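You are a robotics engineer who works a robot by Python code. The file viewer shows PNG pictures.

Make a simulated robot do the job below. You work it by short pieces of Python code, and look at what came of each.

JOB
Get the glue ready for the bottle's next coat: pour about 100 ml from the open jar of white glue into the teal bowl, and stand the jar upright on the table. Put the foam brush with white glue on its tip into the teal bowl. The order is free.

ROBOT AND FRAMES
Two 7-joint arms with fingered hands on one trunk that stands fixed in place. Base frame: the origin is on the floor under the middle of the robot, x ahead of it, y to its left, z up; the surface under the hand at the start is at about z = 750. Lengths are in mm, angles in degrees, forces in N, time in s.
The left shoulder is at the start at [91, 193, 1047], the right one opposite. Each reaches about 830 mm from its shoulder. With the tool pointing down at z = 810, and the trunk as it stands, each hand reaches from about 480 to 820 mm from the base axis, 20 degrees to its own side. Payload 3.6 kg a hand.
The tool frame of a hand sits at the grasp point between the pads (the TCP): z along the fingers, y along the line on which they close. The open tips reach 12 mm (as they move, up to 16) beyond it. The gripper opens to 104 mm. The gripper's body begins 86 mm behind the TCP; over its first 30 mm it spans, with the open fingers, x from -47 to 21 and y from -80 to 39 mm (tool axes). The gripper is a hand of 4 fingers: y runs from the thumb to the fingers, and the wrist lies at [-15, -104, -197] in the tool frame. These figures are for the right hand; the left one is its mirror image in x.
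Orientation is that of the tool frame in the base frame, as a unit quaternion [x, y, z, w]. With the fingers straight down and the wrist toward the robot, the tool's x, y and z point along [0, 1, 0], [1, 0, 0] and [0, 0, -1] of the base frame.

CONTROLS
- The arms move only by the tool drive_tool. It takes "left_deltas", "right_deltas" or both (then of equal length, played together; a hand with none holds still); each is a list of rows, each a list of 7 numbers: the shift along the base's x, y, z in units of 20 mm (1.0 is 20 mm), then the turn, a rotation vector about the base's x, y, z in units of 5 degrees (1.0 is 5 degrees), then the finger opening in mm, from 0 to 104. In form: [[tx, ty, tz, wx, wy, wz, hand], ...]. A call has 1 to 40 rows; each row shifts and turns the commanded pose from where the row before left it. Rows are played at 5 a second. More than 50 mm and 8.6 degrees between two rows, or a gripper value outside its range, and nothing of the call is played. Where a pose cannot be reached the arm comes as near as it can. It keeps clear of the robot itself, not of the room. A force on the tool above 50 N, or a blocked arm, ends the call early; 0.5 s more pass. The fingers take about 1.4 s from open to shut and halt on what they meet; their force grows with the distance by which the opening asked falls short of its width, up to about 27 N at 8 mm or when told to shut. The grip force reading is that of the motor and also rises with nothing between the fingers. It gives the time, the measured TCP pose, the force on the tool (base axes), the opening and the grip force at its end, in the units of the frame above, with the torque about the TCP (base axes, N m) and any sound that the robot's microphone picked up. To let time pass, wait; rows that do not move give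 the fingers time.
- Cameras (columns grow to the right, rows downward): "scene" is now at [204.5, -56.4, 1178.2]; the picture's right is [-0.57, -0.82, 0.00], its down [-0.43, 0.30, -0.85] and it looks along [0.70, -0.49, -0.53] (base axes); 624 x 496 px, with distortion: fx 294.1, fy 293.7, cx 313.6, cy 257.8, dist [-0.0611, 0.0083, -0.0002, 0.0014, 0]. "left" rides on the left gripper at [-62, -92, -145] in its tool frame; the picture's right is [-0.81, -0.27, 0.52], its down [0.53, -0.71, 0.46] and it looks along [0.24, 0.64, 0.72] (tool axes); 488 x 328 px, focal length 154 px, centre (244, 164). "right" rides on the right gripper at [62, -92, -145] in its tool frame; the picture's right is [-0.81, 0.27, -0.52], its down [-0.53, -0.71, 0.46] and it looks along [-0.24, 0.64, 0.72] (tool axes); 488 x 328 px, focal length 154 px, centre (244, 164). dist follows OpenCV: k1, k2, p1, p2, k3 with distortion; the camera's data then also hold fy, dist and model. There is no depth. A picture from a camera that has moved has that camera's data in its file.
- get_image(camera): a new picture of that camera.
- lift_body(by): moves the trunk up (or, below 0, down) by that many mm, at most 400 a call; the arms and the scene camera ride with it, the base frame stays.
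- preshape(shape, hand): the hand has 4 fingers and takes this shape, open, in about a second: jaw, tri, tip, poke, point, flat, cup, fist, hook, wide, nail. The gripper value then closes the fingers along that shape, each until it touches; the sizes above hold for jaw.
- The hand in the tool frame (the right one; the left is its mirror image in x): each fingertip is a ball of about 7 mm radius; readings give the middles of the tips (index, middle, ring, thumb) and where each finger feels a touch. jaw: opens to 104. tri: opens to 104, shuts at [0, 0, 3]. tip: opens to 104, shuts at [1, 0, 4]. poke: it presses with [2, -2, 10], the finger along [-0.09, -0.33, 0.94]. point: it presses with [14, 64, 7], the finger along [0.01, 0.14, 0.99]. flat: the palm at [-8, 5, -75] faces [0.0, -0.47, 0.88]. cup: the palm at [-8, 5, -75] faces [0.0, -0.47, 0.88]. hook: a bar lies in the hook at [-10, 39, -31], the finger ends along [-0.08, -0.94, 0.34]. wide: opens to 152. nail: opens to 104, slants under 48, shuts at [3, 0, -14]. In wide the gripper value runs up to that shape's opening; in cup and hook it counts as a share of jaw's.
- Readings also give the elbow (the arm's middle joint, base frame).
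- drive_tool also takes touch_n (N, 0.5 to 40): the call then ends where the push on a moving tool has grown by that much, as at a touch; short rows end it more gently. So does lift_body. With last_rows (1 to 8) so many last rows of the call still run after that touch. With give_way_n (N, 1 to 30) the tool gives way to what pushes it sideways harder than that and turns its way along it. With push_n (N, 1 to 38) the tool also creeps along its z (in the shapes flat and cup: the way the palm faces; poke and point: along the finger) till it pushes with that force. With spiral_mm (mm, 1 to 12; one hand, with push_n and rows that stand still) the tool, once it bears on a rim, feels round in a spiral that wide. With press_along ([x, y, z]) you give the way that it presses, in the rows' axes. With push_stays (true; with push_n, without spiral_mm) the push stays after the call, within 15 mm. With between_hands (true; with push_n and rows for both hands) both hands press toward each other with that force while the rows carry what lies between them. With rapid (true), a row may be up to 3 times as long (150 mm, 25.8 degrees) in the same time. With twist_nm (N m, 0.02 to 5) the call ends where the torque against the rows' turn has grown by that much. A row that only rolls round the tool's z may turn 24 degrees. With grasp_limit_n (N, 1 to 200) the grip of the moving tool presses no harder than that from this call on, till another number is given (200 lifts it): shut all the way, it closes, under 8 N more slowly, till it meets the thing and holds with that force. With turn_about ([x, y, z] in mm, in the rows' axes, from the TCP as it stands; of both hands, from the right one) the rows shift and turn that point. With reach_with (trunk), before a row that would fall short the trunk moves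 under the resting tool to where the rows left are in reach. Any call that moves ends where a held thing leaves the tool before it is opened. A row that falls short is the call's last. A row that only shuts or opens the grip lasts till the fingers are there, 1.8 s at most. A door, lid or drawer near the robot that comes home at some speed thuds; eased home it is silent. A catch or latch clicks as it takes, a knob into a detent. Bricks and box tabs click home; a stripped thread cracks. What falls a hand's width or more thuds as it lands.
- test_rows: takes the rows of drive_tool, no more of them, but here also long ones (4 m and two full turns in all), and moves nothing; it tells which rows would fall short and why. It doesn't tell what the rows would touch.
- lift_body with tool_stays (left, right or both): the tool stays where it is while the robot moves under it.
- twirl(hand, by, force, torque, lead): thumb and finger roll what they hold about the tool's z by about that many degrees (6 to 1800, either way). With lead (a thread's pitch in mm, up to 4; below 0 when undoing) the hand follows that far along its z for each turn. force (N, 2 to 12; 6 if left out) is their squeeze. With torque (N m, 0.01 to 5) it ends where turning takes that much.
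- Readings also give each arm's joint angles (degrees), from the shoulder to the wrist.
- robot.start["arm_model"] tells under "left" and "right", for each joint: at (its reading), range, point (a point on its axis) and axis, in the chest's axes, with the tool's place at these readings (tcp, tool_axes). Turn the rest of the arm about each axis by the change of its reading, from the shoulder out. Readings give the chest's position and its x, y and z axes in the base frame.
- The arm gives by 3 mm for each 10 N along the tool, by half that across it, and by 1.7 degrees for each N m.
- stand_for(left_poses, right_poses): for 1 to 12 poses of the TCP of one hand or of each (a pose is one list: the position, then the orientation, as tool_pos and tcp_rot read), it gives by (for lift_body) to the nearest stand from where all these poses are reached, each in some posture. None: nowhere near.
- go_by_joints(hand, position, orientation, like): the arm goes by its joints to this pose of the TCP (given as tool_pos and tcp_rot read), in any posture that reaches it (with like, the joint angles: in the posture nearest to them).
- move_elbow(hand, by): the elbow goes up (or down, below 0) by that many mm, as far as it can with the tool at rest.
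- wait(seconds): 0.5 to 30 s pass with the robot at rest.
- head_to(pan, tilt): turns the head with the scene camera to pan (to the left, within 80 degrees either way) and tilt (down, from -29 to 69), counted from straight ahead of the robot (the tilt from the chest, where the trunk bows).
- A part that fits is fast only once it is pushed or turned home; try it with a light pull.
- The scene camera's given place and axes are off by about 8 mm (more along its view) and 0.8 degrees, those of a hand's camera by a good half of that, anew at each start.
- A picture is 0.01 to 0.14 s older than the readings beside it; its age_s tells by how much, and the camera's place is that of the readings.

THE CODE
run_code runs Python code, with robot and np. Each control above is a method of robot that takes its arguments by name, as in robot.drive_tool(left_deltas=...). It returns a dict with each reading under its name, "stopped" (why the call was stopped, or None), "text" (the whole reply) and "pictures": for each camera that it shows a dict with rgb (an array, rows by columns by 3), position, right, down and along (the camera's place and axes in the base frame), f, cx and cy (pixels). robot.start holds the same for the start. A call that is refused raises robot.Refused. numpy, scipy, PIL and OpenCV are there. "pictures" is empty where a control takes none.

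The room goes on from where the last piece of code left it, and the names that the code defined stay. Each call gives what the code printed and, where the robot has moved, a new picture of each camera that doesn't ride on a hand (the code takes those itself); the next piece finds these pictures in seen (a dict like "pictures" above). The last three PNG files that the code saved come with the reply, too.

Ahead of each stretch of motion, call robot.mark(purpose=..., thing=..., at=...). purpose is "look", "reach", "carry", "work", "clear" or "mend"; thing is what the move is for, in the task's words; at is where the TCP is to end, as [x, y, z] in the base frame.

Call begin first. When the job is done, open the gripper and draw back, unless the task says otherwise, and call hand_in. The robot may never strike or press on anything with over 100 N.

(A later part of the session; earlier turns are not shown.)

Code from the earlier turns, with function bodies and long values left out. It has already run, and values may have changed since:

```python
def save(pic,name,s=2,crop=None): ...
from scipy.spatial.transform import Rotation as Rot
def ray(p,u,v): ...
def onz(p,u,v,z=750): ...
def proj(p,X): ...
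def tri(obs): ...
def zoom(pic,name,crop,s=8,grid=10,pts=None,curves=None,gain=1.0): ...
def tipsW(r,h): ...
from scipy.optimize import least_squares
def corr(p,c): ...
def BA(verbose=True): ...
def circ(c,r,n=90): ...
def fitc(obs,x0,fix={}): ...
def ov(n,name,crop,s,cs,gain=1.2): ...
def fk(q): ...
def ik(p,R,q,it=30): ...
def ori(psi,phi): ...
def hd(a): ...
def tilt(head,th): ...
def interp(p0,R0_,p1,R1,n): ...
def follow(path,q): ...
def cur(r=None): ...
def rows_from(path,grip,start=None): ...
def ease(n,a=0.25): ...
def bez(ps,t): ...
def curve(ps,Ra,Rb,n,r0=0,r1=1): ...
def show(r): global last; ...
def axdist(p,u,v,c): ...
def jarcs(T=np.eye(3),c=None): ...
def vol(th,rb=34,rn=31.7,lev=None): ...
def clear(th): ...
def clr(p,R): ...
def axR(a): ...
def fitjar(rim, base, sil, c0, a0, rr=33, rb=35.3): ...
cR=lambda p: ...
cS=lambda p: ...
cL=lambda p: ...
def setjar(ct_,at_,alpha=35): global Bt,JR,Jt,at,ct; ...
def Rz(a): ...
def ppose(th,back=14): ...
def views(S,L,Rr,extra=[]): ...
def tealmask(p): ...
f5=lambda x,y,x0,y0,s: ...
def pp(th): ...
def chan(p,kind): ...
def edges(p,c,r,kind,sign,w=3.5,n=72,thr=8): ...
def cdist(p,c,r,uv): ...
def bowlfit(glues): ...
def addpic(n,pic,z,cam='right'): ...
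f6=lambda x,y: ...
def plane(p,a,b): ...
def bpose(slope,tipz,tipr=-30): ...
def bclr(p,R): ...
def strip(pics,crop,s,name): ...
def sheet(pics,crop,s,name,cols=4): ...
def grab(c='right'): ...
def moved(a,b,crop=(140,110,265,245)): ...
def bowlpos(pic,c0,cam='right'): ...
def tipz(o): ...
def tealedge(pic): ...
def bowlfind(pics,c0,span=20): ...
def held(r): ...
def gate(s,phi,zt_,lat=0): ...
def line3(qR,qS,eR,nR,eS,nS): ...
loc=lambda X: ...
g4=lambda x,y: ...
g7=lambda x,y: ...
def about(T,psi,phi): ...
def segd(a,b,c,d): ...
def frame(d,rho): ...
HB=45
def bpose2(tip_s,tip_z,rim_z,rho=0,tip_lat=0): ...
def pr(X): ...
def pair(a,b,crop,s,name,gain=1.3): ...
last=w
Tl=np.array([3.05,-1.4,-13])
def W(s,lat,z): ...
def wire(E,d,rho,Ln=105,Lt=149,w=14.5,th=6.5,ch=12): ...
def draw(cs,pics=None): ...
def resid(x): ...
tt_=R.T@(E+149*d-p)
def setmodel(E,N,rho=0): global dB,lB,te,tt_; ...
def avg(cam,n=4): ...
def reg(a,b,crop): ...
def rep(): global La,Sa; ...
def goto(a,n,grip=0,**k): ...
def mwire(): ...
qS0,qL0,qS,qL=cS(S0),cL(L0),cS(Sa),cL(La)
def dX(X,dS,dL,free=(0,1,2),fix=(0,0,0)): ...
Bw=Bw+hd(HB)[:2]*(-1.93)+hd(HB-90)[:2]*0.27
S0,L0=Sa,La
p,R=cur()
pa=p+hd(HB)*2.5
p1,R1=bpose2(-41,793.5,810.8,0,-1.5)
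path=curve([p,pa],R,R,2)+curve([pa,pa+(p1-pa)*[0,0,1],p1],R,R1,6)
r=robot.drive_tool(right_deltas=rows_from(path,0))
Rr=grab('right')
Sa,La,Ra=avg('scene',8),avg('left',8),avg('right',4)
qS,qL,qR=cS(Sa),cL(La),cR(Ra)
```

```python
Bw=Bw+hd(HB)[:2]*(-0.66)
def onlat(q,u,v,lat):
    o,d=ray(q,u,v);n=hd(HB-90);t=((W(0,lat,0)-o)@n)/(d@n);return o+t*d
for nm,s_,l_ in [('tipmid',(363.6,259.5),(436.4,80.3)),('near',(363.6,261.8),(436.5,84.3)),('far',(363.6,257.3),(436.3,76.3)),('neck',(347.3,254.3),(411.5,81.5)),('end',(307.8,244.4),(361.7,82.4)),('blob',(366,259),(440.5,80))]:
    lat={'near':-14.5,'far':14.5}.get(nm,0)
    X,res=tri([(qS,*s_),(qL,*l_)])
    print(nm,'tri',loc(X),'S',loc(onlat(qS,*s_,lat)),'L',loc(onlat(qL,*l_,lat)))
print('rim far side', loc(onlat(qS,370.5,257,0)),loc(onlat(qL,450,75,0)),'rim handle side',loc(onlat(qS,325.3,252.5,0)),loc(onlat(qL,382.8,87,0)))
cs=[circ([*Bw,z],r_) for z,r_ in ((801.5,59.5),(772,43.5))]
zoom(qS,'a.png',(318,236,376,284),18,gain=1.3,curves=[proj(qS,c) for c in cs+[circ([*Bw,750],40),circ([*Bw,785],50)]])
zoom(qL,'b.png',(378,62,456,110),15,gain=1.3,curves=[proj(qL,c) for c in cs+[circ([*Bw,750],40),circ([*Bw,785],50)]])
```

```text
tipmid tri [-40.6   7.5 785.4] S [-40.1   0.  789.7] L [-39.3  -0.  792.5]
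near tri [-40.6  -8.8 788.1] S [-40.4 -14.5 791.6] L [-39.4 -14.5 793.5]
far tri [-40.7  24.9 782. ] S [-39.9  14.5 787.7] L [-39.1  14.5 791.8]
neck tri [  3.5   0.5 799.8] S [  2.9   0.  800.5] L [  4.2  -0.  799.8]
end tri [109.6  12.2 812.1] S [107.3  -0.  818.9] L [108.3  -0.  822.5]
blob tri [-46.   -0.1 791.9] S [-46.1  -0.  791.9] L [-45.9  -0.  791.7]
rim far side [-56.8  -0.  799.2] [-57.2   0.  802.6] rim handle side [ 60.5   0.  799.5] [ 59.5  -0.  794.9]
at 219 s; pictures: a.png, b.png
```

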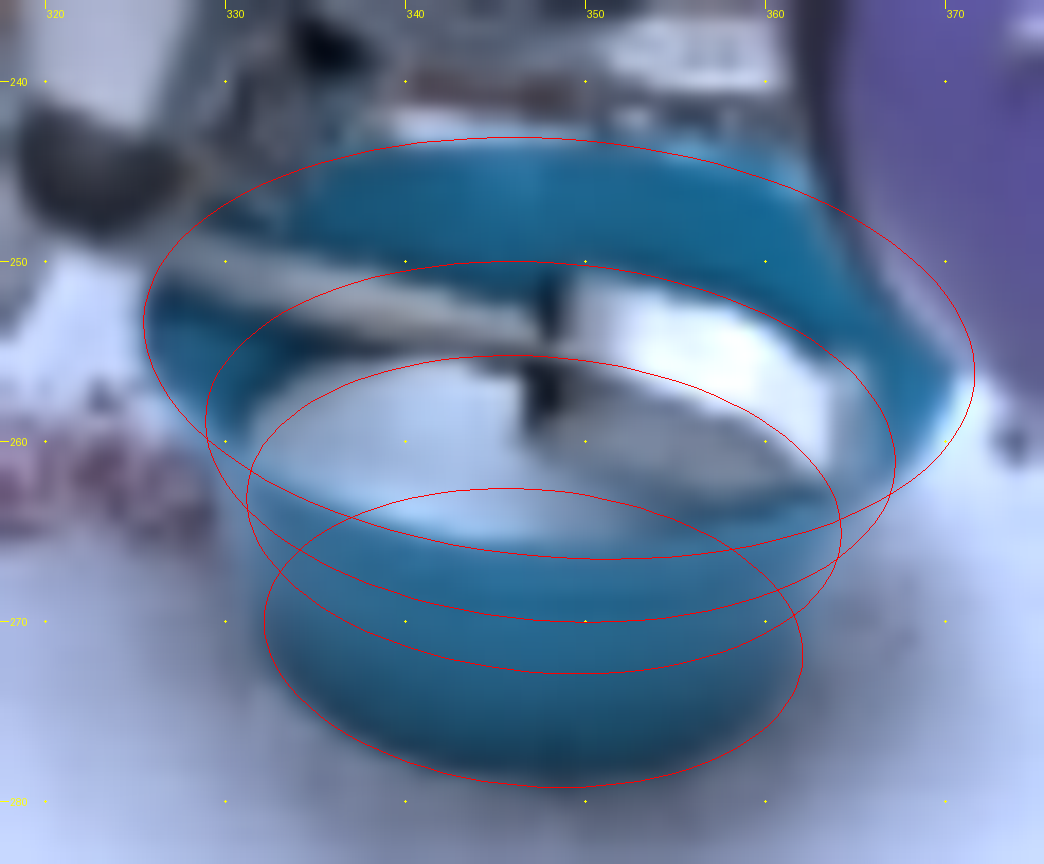

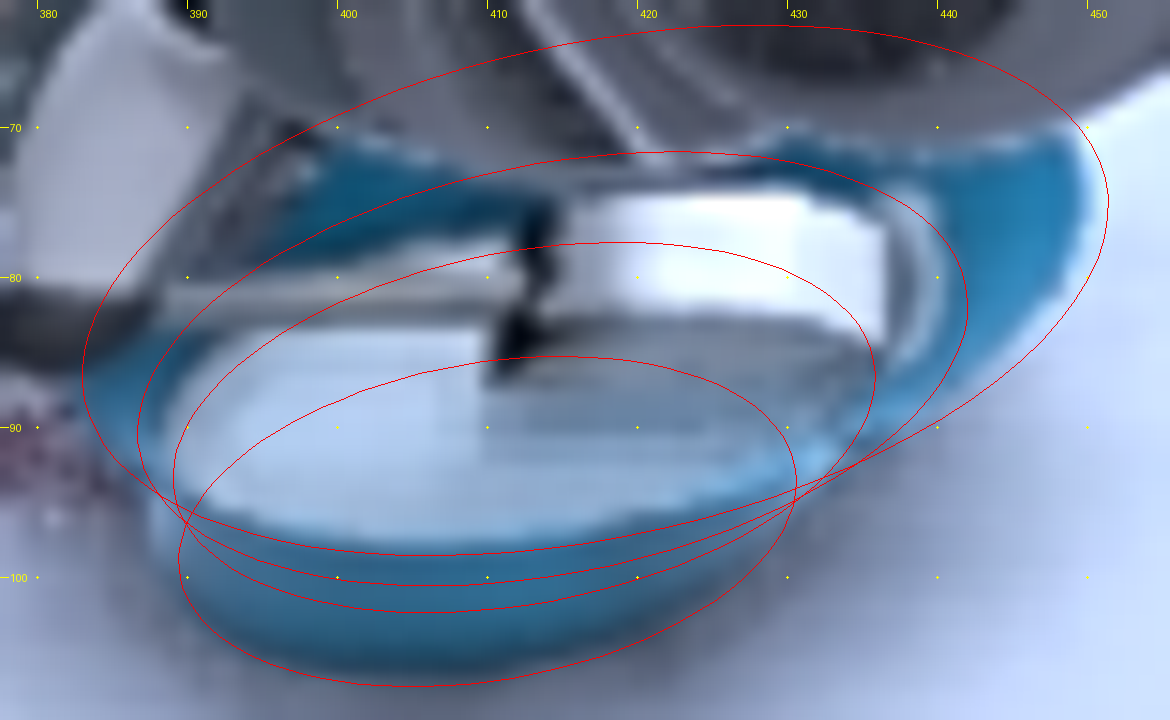

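```python
def rel(ds=0,dlat=0,dz=0,pitch=0,yaw=0,n=3,piv=None,grip=0,pre=0,still=0,**k):
    p,R=cur();piv=W(58,0,810.5) if piv is None else piv
    dR=Rot.from_rotvec([0,0,np.radians(yaw)])*Rot.from_rotvec(-hd(HB-90)*np.radians(pitch))
    path=[]
    if pre: path.append((p+hd(HB)*pre,R))
    for t in np.linspace(0,1,n+1)[1:]:
        Q=Rot.from_rotvec(dR.as_rotvec()*t).as_matrix()
        path.append((piv+Q@(p-piv)+hd(HB)*(pre*(1-t*t)+ds*t*t if pre else ds*t)+hd(HB-90)*dlat*t+np.array([0,0,dz*t]),Q@R))
    path+=[path[-1]]*still
    print('tip ->',loc(path[-1][0]+path[-1][1]@tt_),'from',loc(p+R@tt_))
    if k.pop('dry',0): return
    robot.mark(purpose='mend',thing='foam brush with white glue on its tip',at=[float(x) for x in path[-1][0]])
    r=robot.drive_tool(right_deltas=rows_from(path,grip),**k);show(r);return r
setmodel(W(107.8,2,819.5),W(3.5,2.5,799))
rel(ds=-2.5,pitch=2.5,yaw=-1.3,n=5,pre=1,dry=1)
def rep():
    global Sa,La,S0,L0,Bw,qS,qL
    S0,L0=Sa,La
    Sa,La=avg('scene'),avg('left');qS,qL=cS(Sa),cL(La)
    ref=reg(S0,Sa,(280,276,315,300))
    b=dX(W(0,-40,765),reg(S0,Sa,(327,268,365,281))-ref,reg(L0,La,(383,99,428,109)),(0,1))[0]
    nS,nL=reg(S0,Sa,(342,248,353,262))-ref,reg(L0,La,(406,76,417,89))
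    print('bowl d(s,lat)',b,'neck d',dX(W(2,0,801),nS,nL)[0],'neck d(s,z) at same lat',dX(W(2,0,801),nS,nL,(0,2))[0])
    Bw=Bw+hd(HB)[:2]*b[0]
    zoom(qS,'a.png',(304,234,376,282),16,gain=1.3);zoom(qL,'b.png',(358,62,456,110),12,gain=1.3)
```

```text
tip -> [-41.7   0.5 795. ] from [-38.4   2.7 790.8]
at 219 s; pictures: none, as the robot has not moved
```

```python
r=rel(ds=-2.5,pitch=2.5,yaw=-1.3,n=5,pre=1,still=3);rep()
```

```text
tip -> [-41.7   0.5 795. ] from [-38.4   2.7 790.8]
rows 9 max mm 1.4 deg 0.6
{'stopped': None, 'time': 221.0, 'right_tool_pos': [756.5, -435.3, 801.2], 'right_tcp_rot': [0.907, 0.345, 0.226, -0.082], 'right_wrist_force': [0.5, 0.0, -0.3], 'right_mean force': [-0.07, -0.02, 0.14], 'right_ft_torque': [-0.05, -0.01, 0.01], 'right_grip_width': 4.9, 'right_finger_force': 6.2, 'right_shape': 'nail', 'right_fingertips': [[3.6, 8.0, -14.7], [-9.3, -2.4, -59.2], [-24.8, -4.3, -66.2], [3.8, -11.3, -15.2]], 'right_touch': [[4.0, 4.0, -13.1], None, None, [4.2, -5.4, -12.6]], 'right_joint angles': [100.3, 42.7, -48.9, 47.9, 47.6, -50.3, 59.7], 'right_elbow': [320.0, -387.5, 960.7], 'chest position': [72.9, 0.4, 1058.7]}
["right joints allow a turn about the tool's z of: [30.0, -30.0]"]
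bowl d(s,lat) [-0.14 -0.24] neck d [-2.62 -2.32  1.48] neck d(s,z) at same lat [-2.72 -0.17]
at 221 s; pictures: scene, a.png, b.png
```

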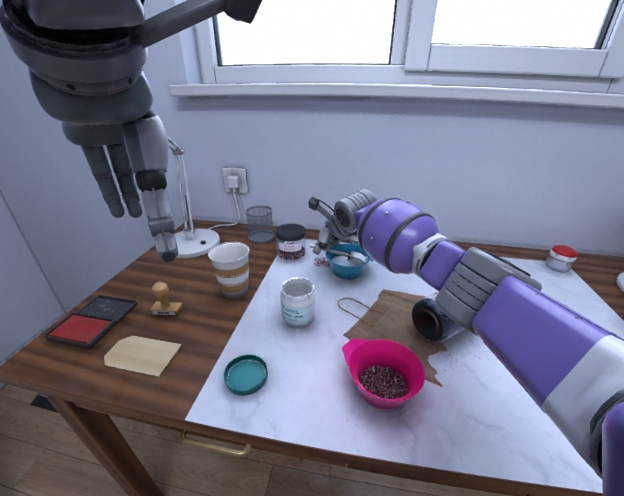

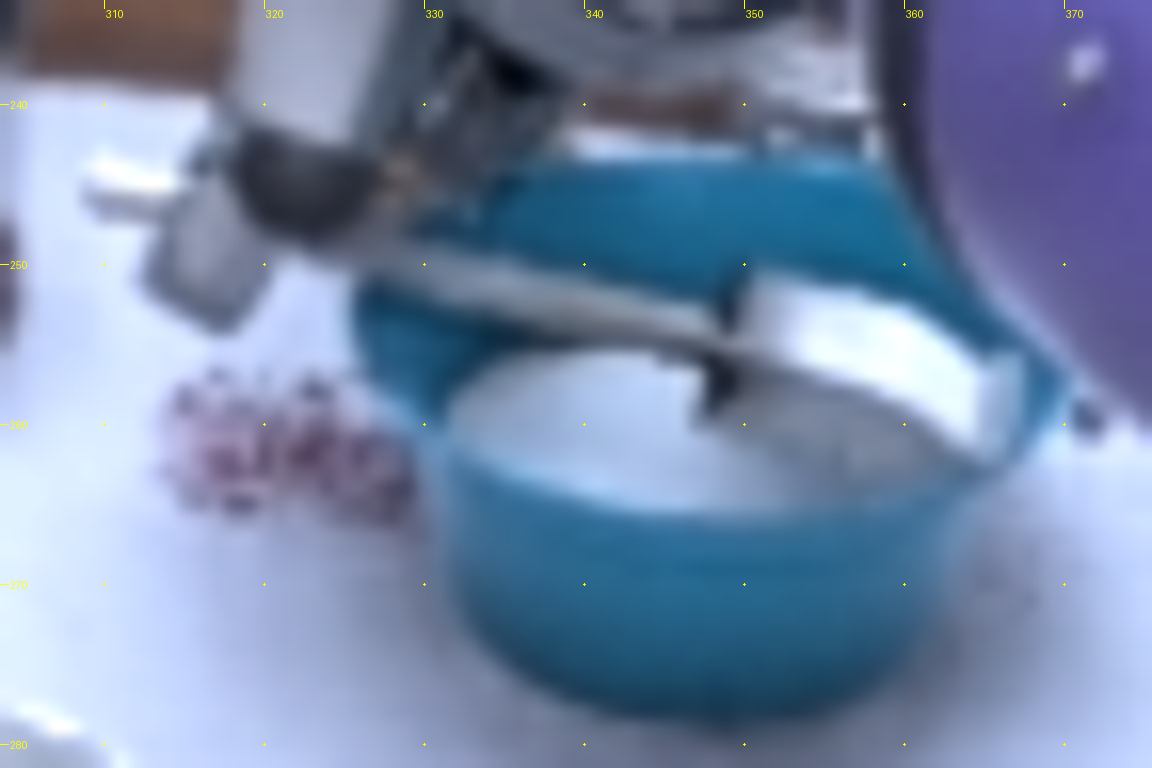

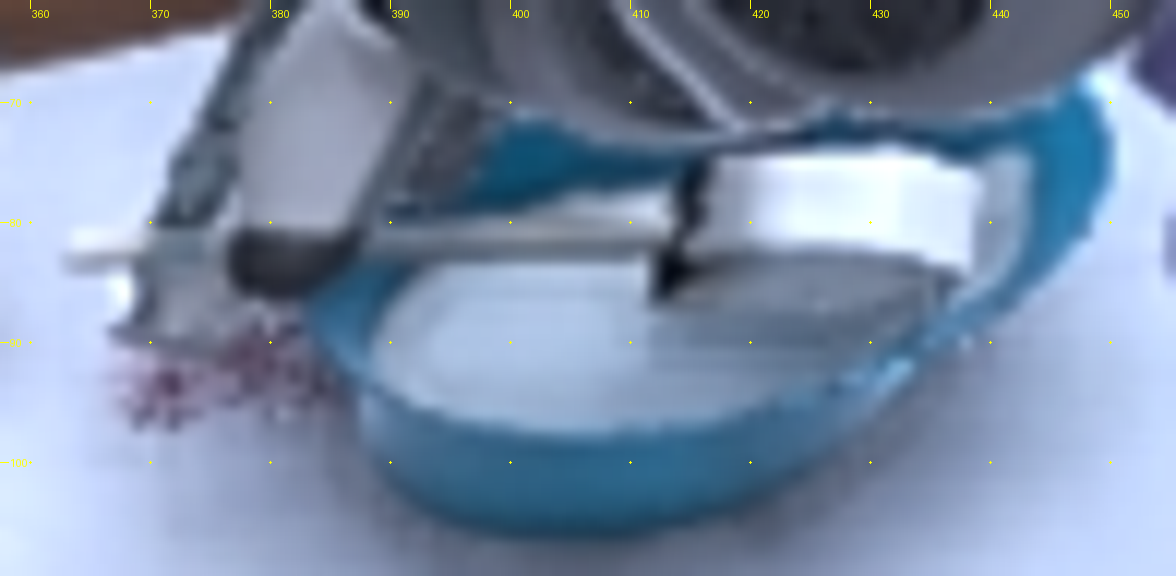

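```python
r=rel(ds=-2.2,dz=-0.2,pitch=0.3,n=2,still=3);rep()
for nm,s_,l_ in [('tipmid',(364.7,259.3),(438.7,80.2))]:
    X,res=tri([(qS,*s_),(qL,*l_)]);print(nm,'before this step: tri',loc(X),'S',loc(onlat(qS,*s_,0)),'L',loc(onlat(qL,*l_,0)))
```

```text
tip -> [-42.7   1.5 793. ] from [-40.4   1.5 792.7]
rows 5 max mm 1.1 deg 0.2
{'stopped': None, 'time': 222.1, 'right_tool_pos': [753.5, -437.1, 801.4], 'right_tcp_rot': [0.908, 0.344, 0.223, -0.08], 'right_wrist_force': [0.1, 0.2, 0.2], 'right_mean force': [0.13, 0.1, 0.02], 'right_ft_torque': [0.02, 0.0, -0.01], 'right_grip_width': 4.9, 'right_finger_force': 5.9, 'right_shape': 'nail', 'right_fingertips': [[3.6, 8.0, -14.7], [-9.3, -2.4, -59.2], [-24.8, -4.3, -66.2], [3.8, -11.3, -15.2]], 'right_touch': [[4.6, 3.7, -13.2], None, None, [4.4, -6.1, -12.7]], 'right_joint angles': [100.1, 43.1, -48.9, 48.6, 47.4, -50.7, 59.9], 'right_elbow': [320.4, -388.3, 964.4], 'chest position': [72.9, 0.4, 1058.7]}
["right joints allow a turn about the tool's z of: [30.0, -30.0]"]
bowl d(s,lat) [0.14 0.  ] neck d [-3.31 -3.77  4.45] neck d(s,z) at same lat [-3.49  1.77]
tipmid before this step: tri [-43.2   2.4 789.3] S [-42.8   0.  790.5] L [-43.    0.  791.8]
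at 222 s; pictures: scene, a.png, b.png
```

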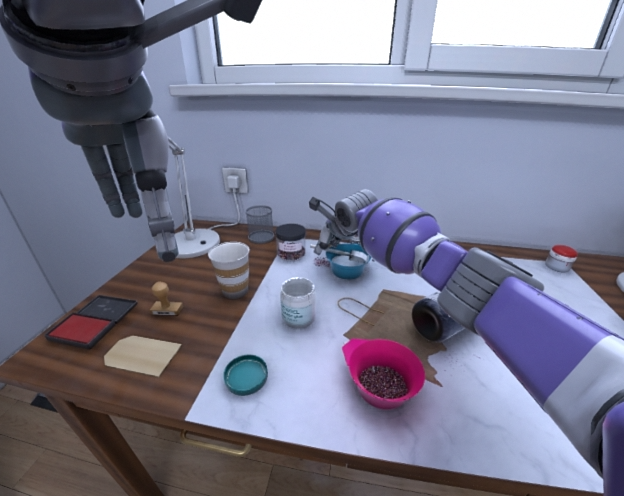

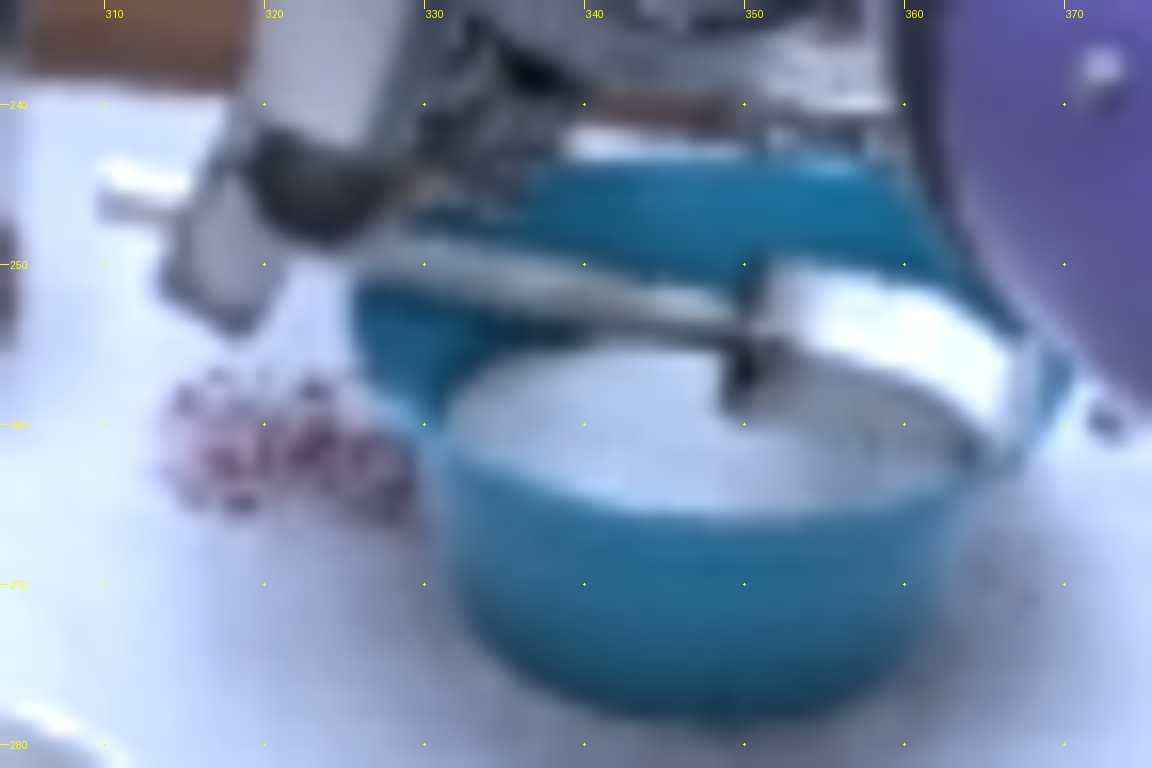

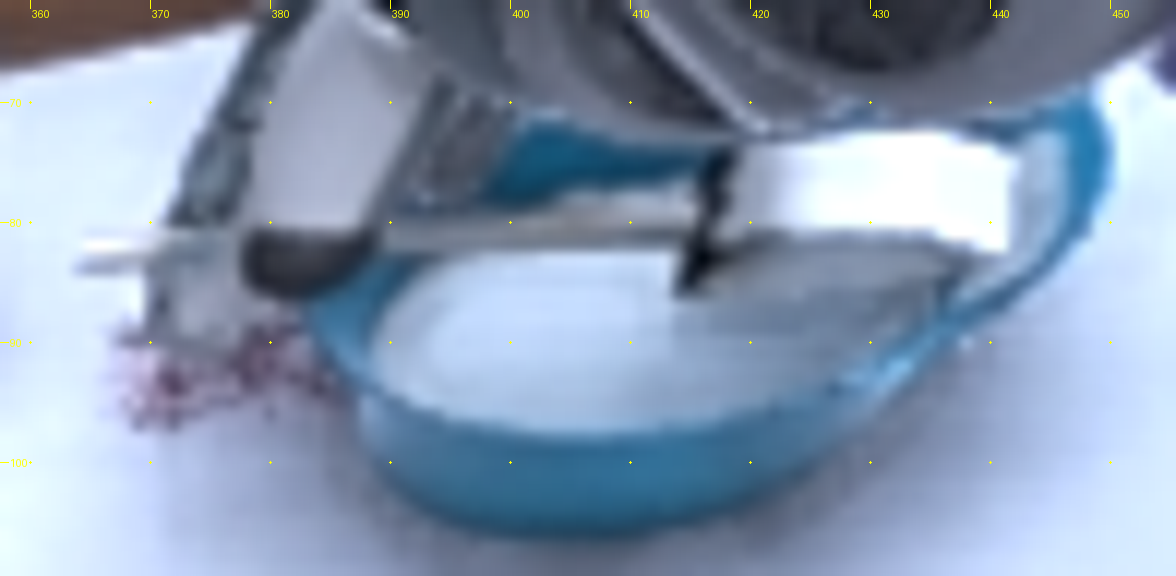

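```python
Sa,La,Ra=avg('scene',8),avg('left',8),avg('right',4);qS,qL,qR=cS(Sa),cL(La),cR(Ra)
for nm,s_,l_ in [('tipmid',(366.4,258.5),(441.5,78.6)),('neck',(350,253.8),(416,80.3)),('end',(309.6,245.2),(363.8,82.6))]:
    X,res=tri([(qS,*s_),(qL,*l_)]);print(nm,'tri',loc(X),'S',loc(onlat(qS,*s_,0)),'L',loc(onlat(qL,*l_,0)))
p,R=cur();print('pinch',loc(p+R@Tl),[loc(t) for t in tipsW(last,'right')[[0,3]]])
for u,v in [(229,184),(258,194),(307.8,210)]:
    print([loc(onz(qR,u,v,z)) for z in (805,810,815,820)])
print(bowlpos(Ra,Bw),Bw)
cs=[circ([*Bw,801.5],59.5)]+[np.array([W(75,0,z+16.5*.135),W(20,0,z-38.5*.135)]) for z in (810.4,802.4)]
zoom(qS,'a.png',(304,236,356,266),22,gain=1.5,curves=[proj(qS,c) for c in cs])
zoom(qL,'b.png',(358,70,422,98),18,gain=1.5,curves=[proj(qL,c) for c in cs])
zoom(qR,'c.png',(210,160,380,290),7,gain=1.3,curves=[proj(qR,c) for c in cs])
```

```text
tipmid tri [-47.3   5.3 790.4] S [-46.9   0.  793.4] L [-46.3   0.  795.5]
neck tri [ -3.5  -1.8 803.4] S [ -3.9   0.  802.7] L [ -3.3   0.  801.5]
end tri [104.7  12.  810.2] S [102.5  -0.  816.8] L [103.5   0.  820.5]
pinch [ 81.    1.6 814.3] [array([ 80.1,  10.9, 816.2]), array([ 81.3,  -8.4, 816.5])]
[array([102.6,   8.8, 805. ]), array([101.8,   5.6, 810. ]), array([101. ,   2.4, 815. ]), array([100.1,  -0.8, 820. ])]
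[array([ 66.1,   4.7, 805. ]), array([ 66.5,   1.6, 810. ]), array([ 66.8,  -1.5, 815. ]), array([ 67.1,  -4.6, 820. ])]
[array([  8.1,  -0.5, 805. ]), array([ 10.2,  -3.4, 810. ]), array([ 12.4,  -6.3, 815. ]), array([ 14.6,  -9.3, 820. ])]
(array([ 691.1, -494.6]), 17) [ 691.65951227 -494.32232539]
at 222 s; pictures: a.png, b.png, c.png
```

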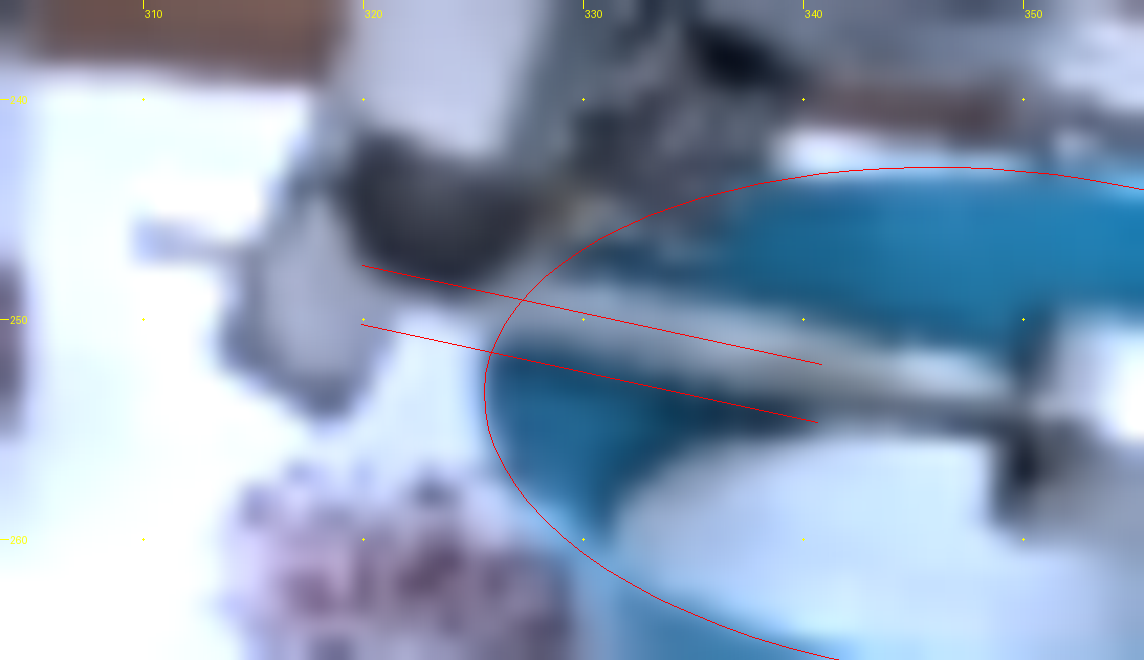

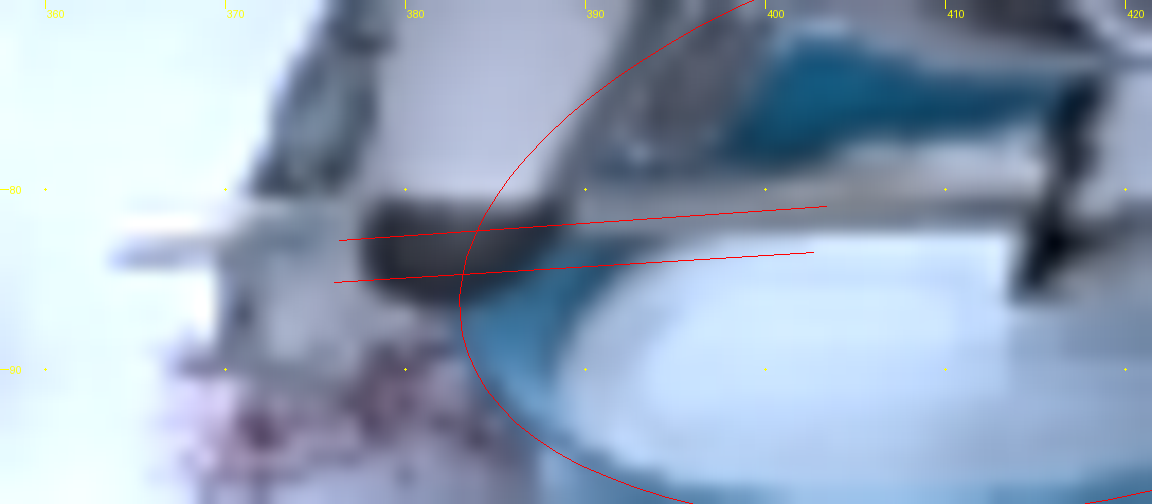

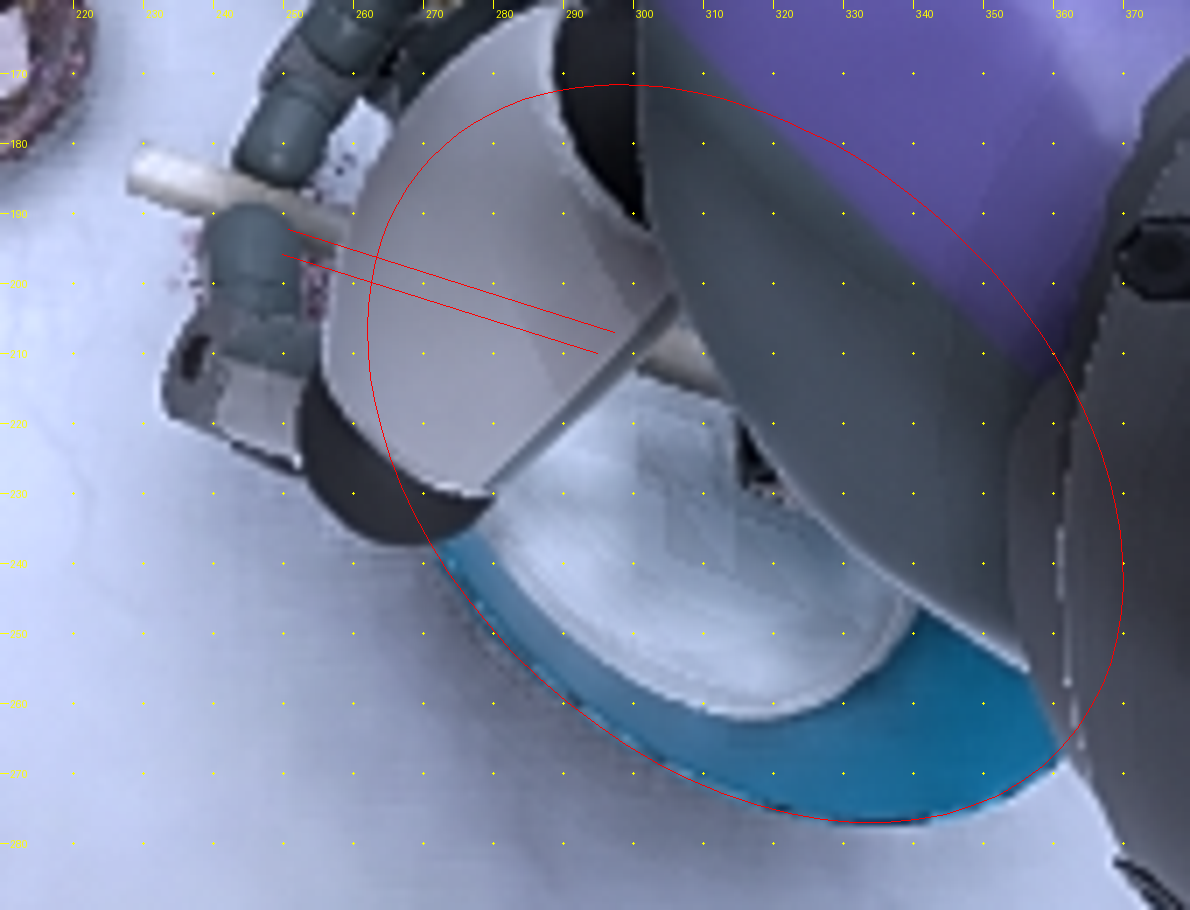

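```python
setmodel(W(103,1,817.5),W(-3.6,0,802.3))
def rep2():
    rep();print('thumb',dX(W(75,-25,830),reg(S0,Sa,(312,240,328,255)),reg(L0,La,(368,78,388,92)),(0,2))[0],
      'foam',dX(W(-25,0,800),reg(S0,Sa,(353,248,365,262)),reg(L0,La,(422,73,440,86)),(0,2))[0])
r=rel(dz=-1.2,n=1,still=3);rep2()
```

```text
tip -> [-44.5  -0.4 795.3] from [-44.5  -0.4 796.5]
rows 4 max mm 1.2 deg 0.0
{'stopped': None, 'time': 223.0, 'right_tool_pos': [753.9, -435.8, 800.3], 'right_tcp_rot': [0.908, 0.346, 0.223, -0.08], 'right_wrist_force': [-0.1, -0.9, -0.3], 'right_mean force': [0.01, -0.4, -0.07], 'right_ft_torque': [0.07, -0.01, -0.01], 'right_grip_width': 4.9, 'right_finger_force': 6.7, 'right_shape': 'nail', 'right_fingertips': [[3.6, 8.0, -14.7], [-9.3, -2.4, -59.2], [-24.8, -4.3, -66.2], [3.8, -11.3, -15.2]], 'right_touch': [[3.8, 3.9, -12.9], None, None, [3.6, -5.4, -13.0]], 'right_joint angles': [100.0, 42.9, -49.0, 48.3, 47.3, -50.5, 59.9], 'right_elbow': [317.9, -390.4, 963.4], 'chest position': [72.9, 0.4, 1058.7]}
["right joints allow a turn about the tool's z of: [30.0, -30.0]"]
bowl d(s,lat) [-0.14 -0.01] neck d [ 0.83  1.31 -1.74] neck d(s,z) at same lat [ 0.88 -0.81]
thumb [ 0.85 -1.42] foam [ 0.68 -1.24]
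at 223 s; pictures: scene, a.png, b.png
```

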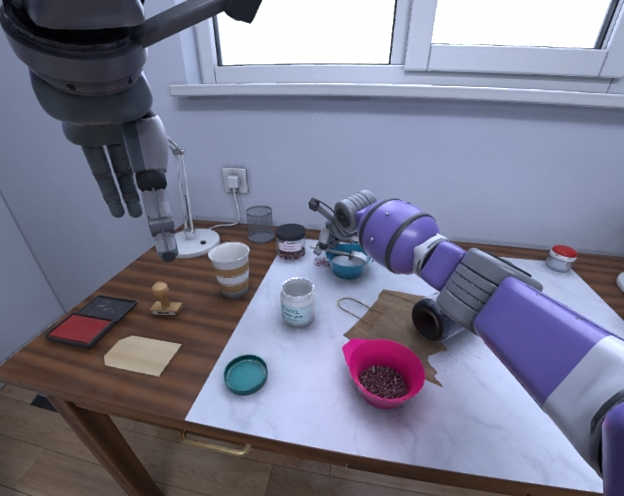

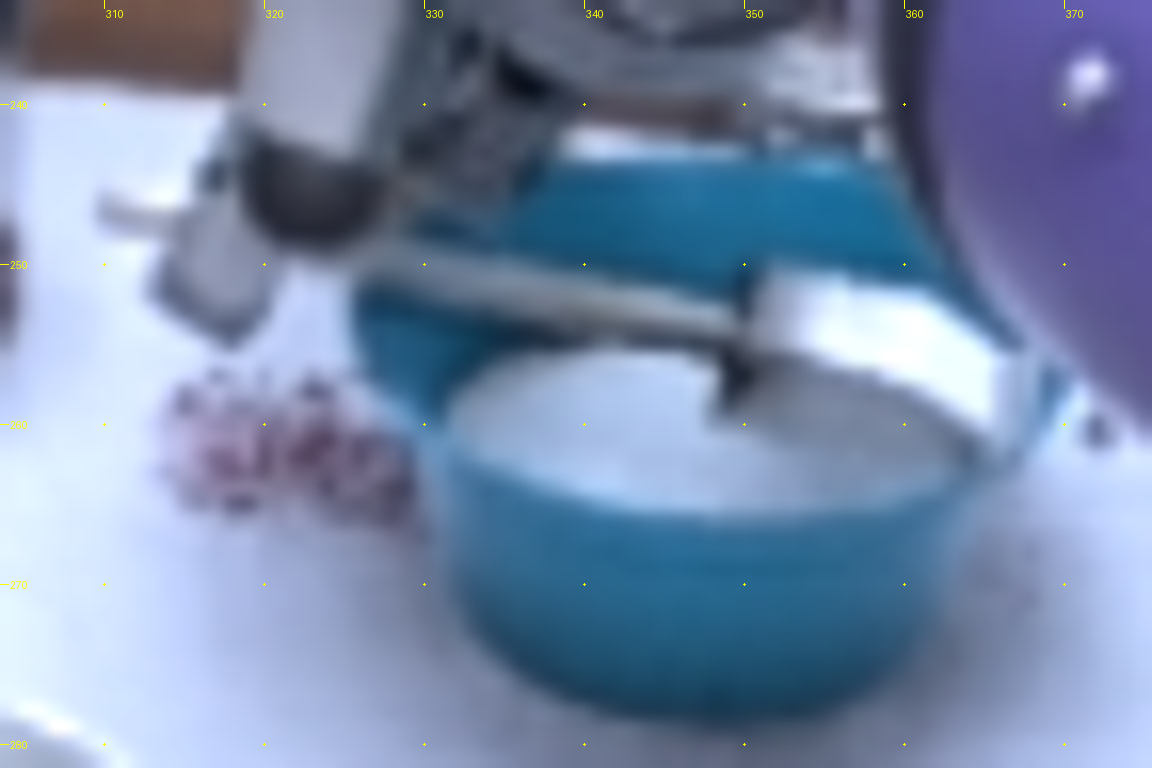

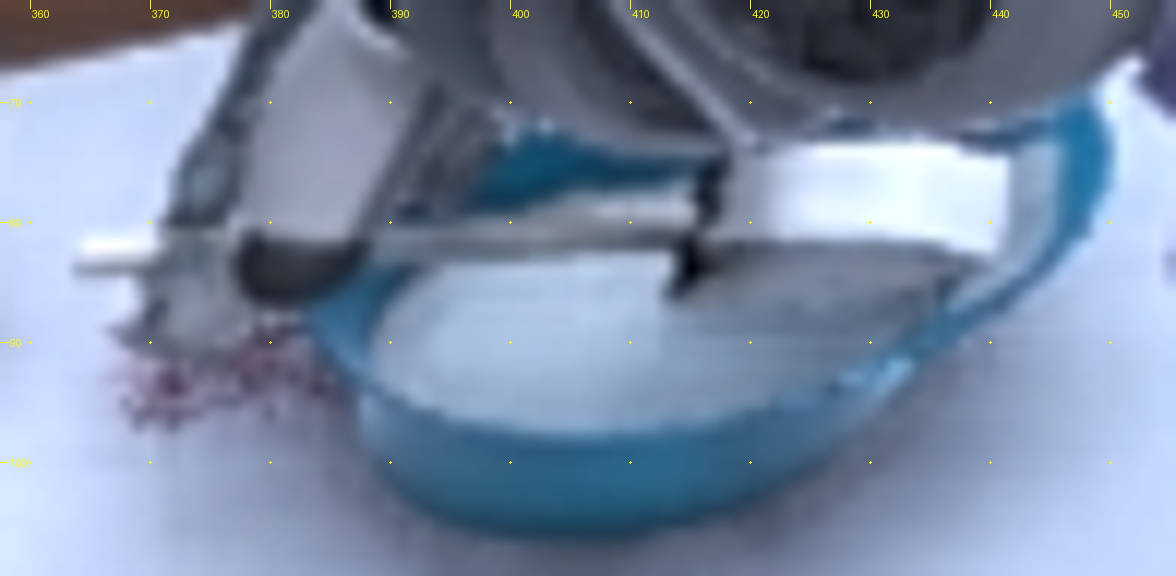

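```python
r=rel(dz=-1.8,ds=-0.8,n=2,still=3);rep2()
```

```text
tip -> [-44.   -0.5 793.6] from [-43.2  -0.5 795.4]
rows 5 max mm 1.0 deg 0.0
{'stopped': None, 'time': 224.1, 'right_tool_pos': [752.7, -437.5, 797.3], 'right_tcp_rot': [0.908, 0.346, 0.223, -0.08], 'right_wrist_force': [0.5, 0.6, 1.0], 'right_mean force': [0.28, 0.12, 0.38], 'right_ft_torque': [-0.01, 0.0, 0.0], 'right_grip_width': 5.0, 'right_finger_force': 6.3, 'right_shape': 'nail', 'right_fingertips': [[3.6, 8.0, -14.7], [-9.3, -2.4, -59.2], [-24.8, -4.3, -66.2], [3.8, -11.3, -15.2]], 'right_touch': [[3.9, 4.7, -13.2], None, None, [3.3, -4.7, -13.7]], 'right_joint angles': [99.8, 43.0, -48.9, 48.1, 47.4, -50.2, 59.7], 'right_elbow': [319.6, -390.5, 960.0], 'chest position': [72.9, 0.4, 1058.7]}
["right joints allow a turn about the tool's z of: [30.0, -30.0]"]
bowl d(s,lat) [0.01 0.18] neck d [-3.53 -2.81  5.14] neck d(s,z) at same lat [-3.67  3.15]
thumb [-1.38 -1.71] foam [-2.08  6.08]
at 224 s; pictures: scene, a.png, b.png
```

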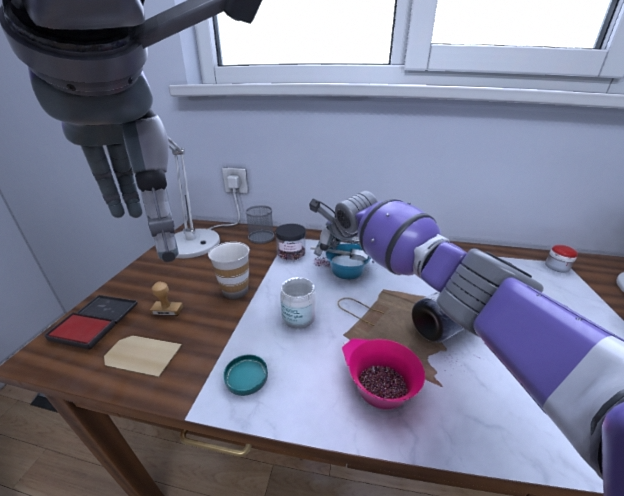

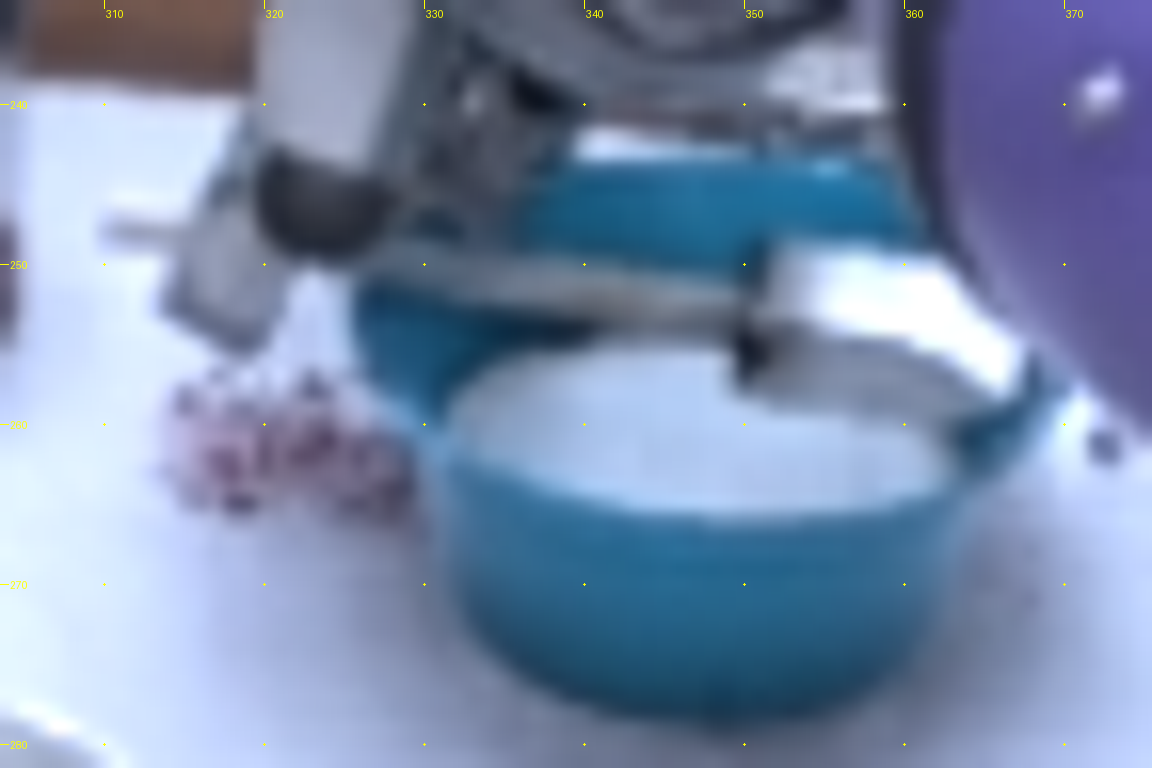

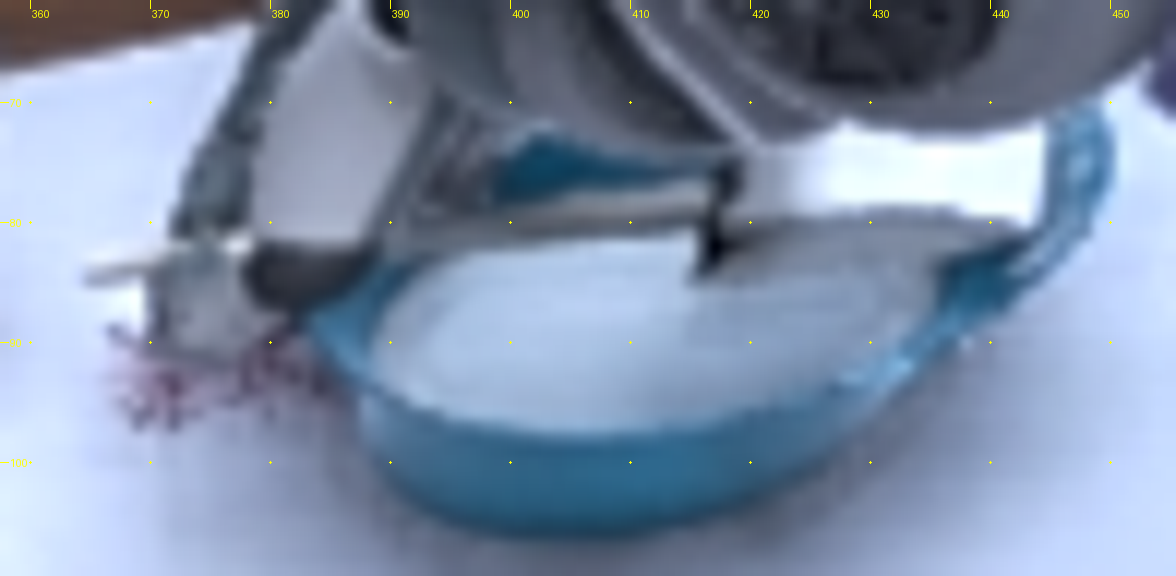

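```python
for nm,s_,l_ in [('tipnear',(366.8,258.3),(443,80.6)),('neck',(350.6,252.7),(417,78.8)),('end',(310,247),(364.5,83.8))]:
    lat=-14.5 if nm=='tipnear' else 0
    X,res=tri([(qS,*s_),(qL,*l_)]);print(nm,'tri',loc(X),'S',loc(onlat(qS,*s_,lat)),'L',loc(onlat(qL,*l_,lat)))
setmodel(W(101,1,812.8),W(-5.2,-0.5,805.3))
r=rel(pitch=-3.2,dz=0.1,n=5,piv=W(58.5,0,809),still=2);rep2()
```

```text
tipnear tri [-46.9 -15.  802.9] S [-47.2 -14.5 802.8] L [-46.8 -14.5 802.2]
neck tri [ -4.6   0.9 805.4] S [ -5.   -0.  806.2] L [ -4.1   0.  805.8]
end tri [103.4  12.7 804.7] S [101.6   0.  811.6] L [101.8   0.  816. ]
tip -> [-47.1  -1.1 796.5] from [-47.6  -1.1 802.3]
rows 7 max mm 0.3 deg 0.6
{'stopped': None, 'time': 225.6, 'right_tool_pos': [754.3, -436.1, 799.9], 'right_tcp_rot': [0.902, 0.343, 0.247, -0.091], 'right_wrist_force': [-0.2, -0.4, -0.1], 'right_mean force': [-0.58, -0.06, -0.2], 'right_ft_torque': [0.0, 0.02, 0.0], 'right_grip_width': 4.9, 'right_finger_force': 6.2, 'right_shape': 'nail', 'right_fingertips': [[3.6, 8.0, -14.7], [-9.3, -2.4, -59.2], [-24.8, -4.3, -66.2], [3.8, -11.3, -15.2]], 'right_touch': [[4.0, 4.0, -13.3], None, None, [3.0, -5.7, -14.3]], 'right_joint angles': [98.2, 43.9, -47.4, 49.4, 49.0, -48.2, 60.2], 'right_elbow': [314.9, -391.2, 957.6], 'chest position': [72.9, 0.4, 1058.7]}
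["right joints allow a turn about the tool's z of: [30.0, -20.0]"]
bowl d(s,lat) [0.13 0.16] neck d [ 1.3   2.32 -3.04] neck d(s,z) at same lat [ 1.39 -1.39]
thumb [0.07 0.26] foam [-0.81 -3.08]
at 226 s; pictures: scene, a.png, b.png
```

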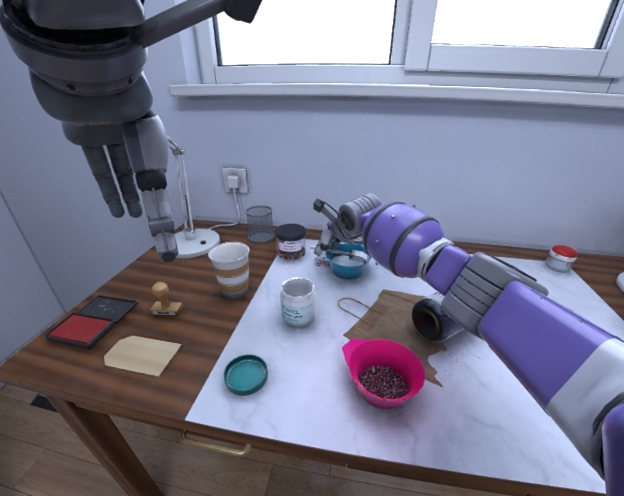

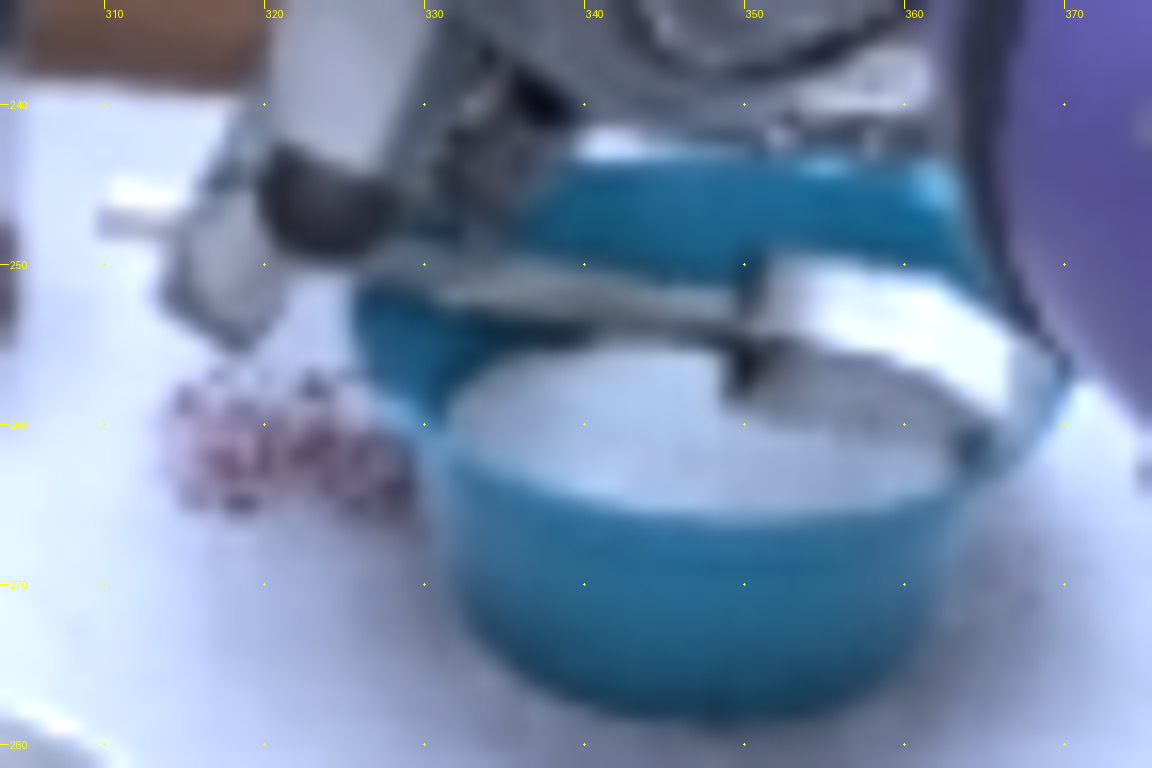

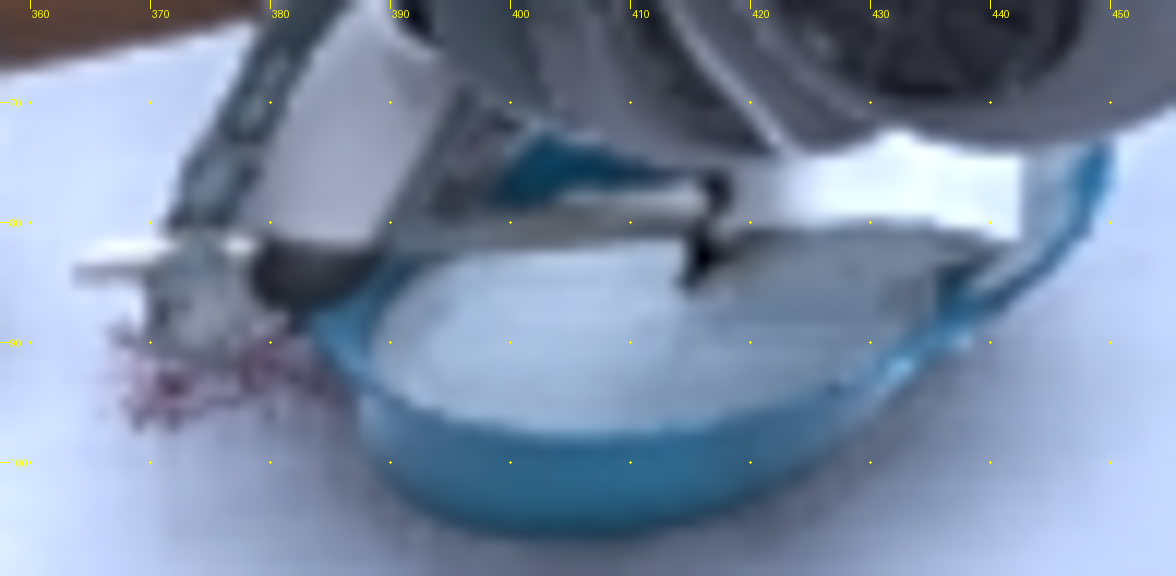

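```python
r=rel(pitch=-2.0,dz=0.0,ds=-0.3,n=3,piv=W(58.5,0,809),still=2);rep2()
```

```text
tip -> [-45.5  -1.  794.1] from [-45.7  -1.  797.8]
rows 5 max mm 0.3 deg 0.7
{'stopped': None, 'time': 226.7, 'right_tool_pos': [754.2, -436.6, 800.4], 'right_tcp_rot': [0.898, 0.34, 0.26, -0.099], 'right_wrist_force': [-0.2, 0.1, 0.2], 'right_mean force': [-0.31, 0.44, 0.41], 'right_ft_torque': [0.0, 0.0, -0.02], 'right_grip_width': 4.9, 'right_finger_force': 5.8, 'right_shape': 'nail', 'right_fingertips': [[3.6, 8.0, -14.7], [-9.3, -2.4, -59.2], [-24.8, -4.3, -66.2], [3.8, -11.3, -15.2]], 'right_touch': [[4.2, 3.8, -12.5], None, None, [2.6, -4.9, -14.3]], 'right_joint angles': [98.7, 45.1, -49.8, 50.0, 52.0, -46.5, 61.2], 'right_elbow': [311.1, -396.9, 958.8], 'chest position': [74.3, 0.6, 1058.9]}
["right joints allow a turn about the tool's z of: [40.0, -20.0]"]
bowl d(s,lat) [0.12 0.07] neck d [-0.   -0.19 -0.72] neck d(s,z) at same lat [-0.01 -0.86]
thumb [-0.53  1.93] foam [-1.9  -0.83]
at 227 s; pictures: scene, a.png, b.png
```

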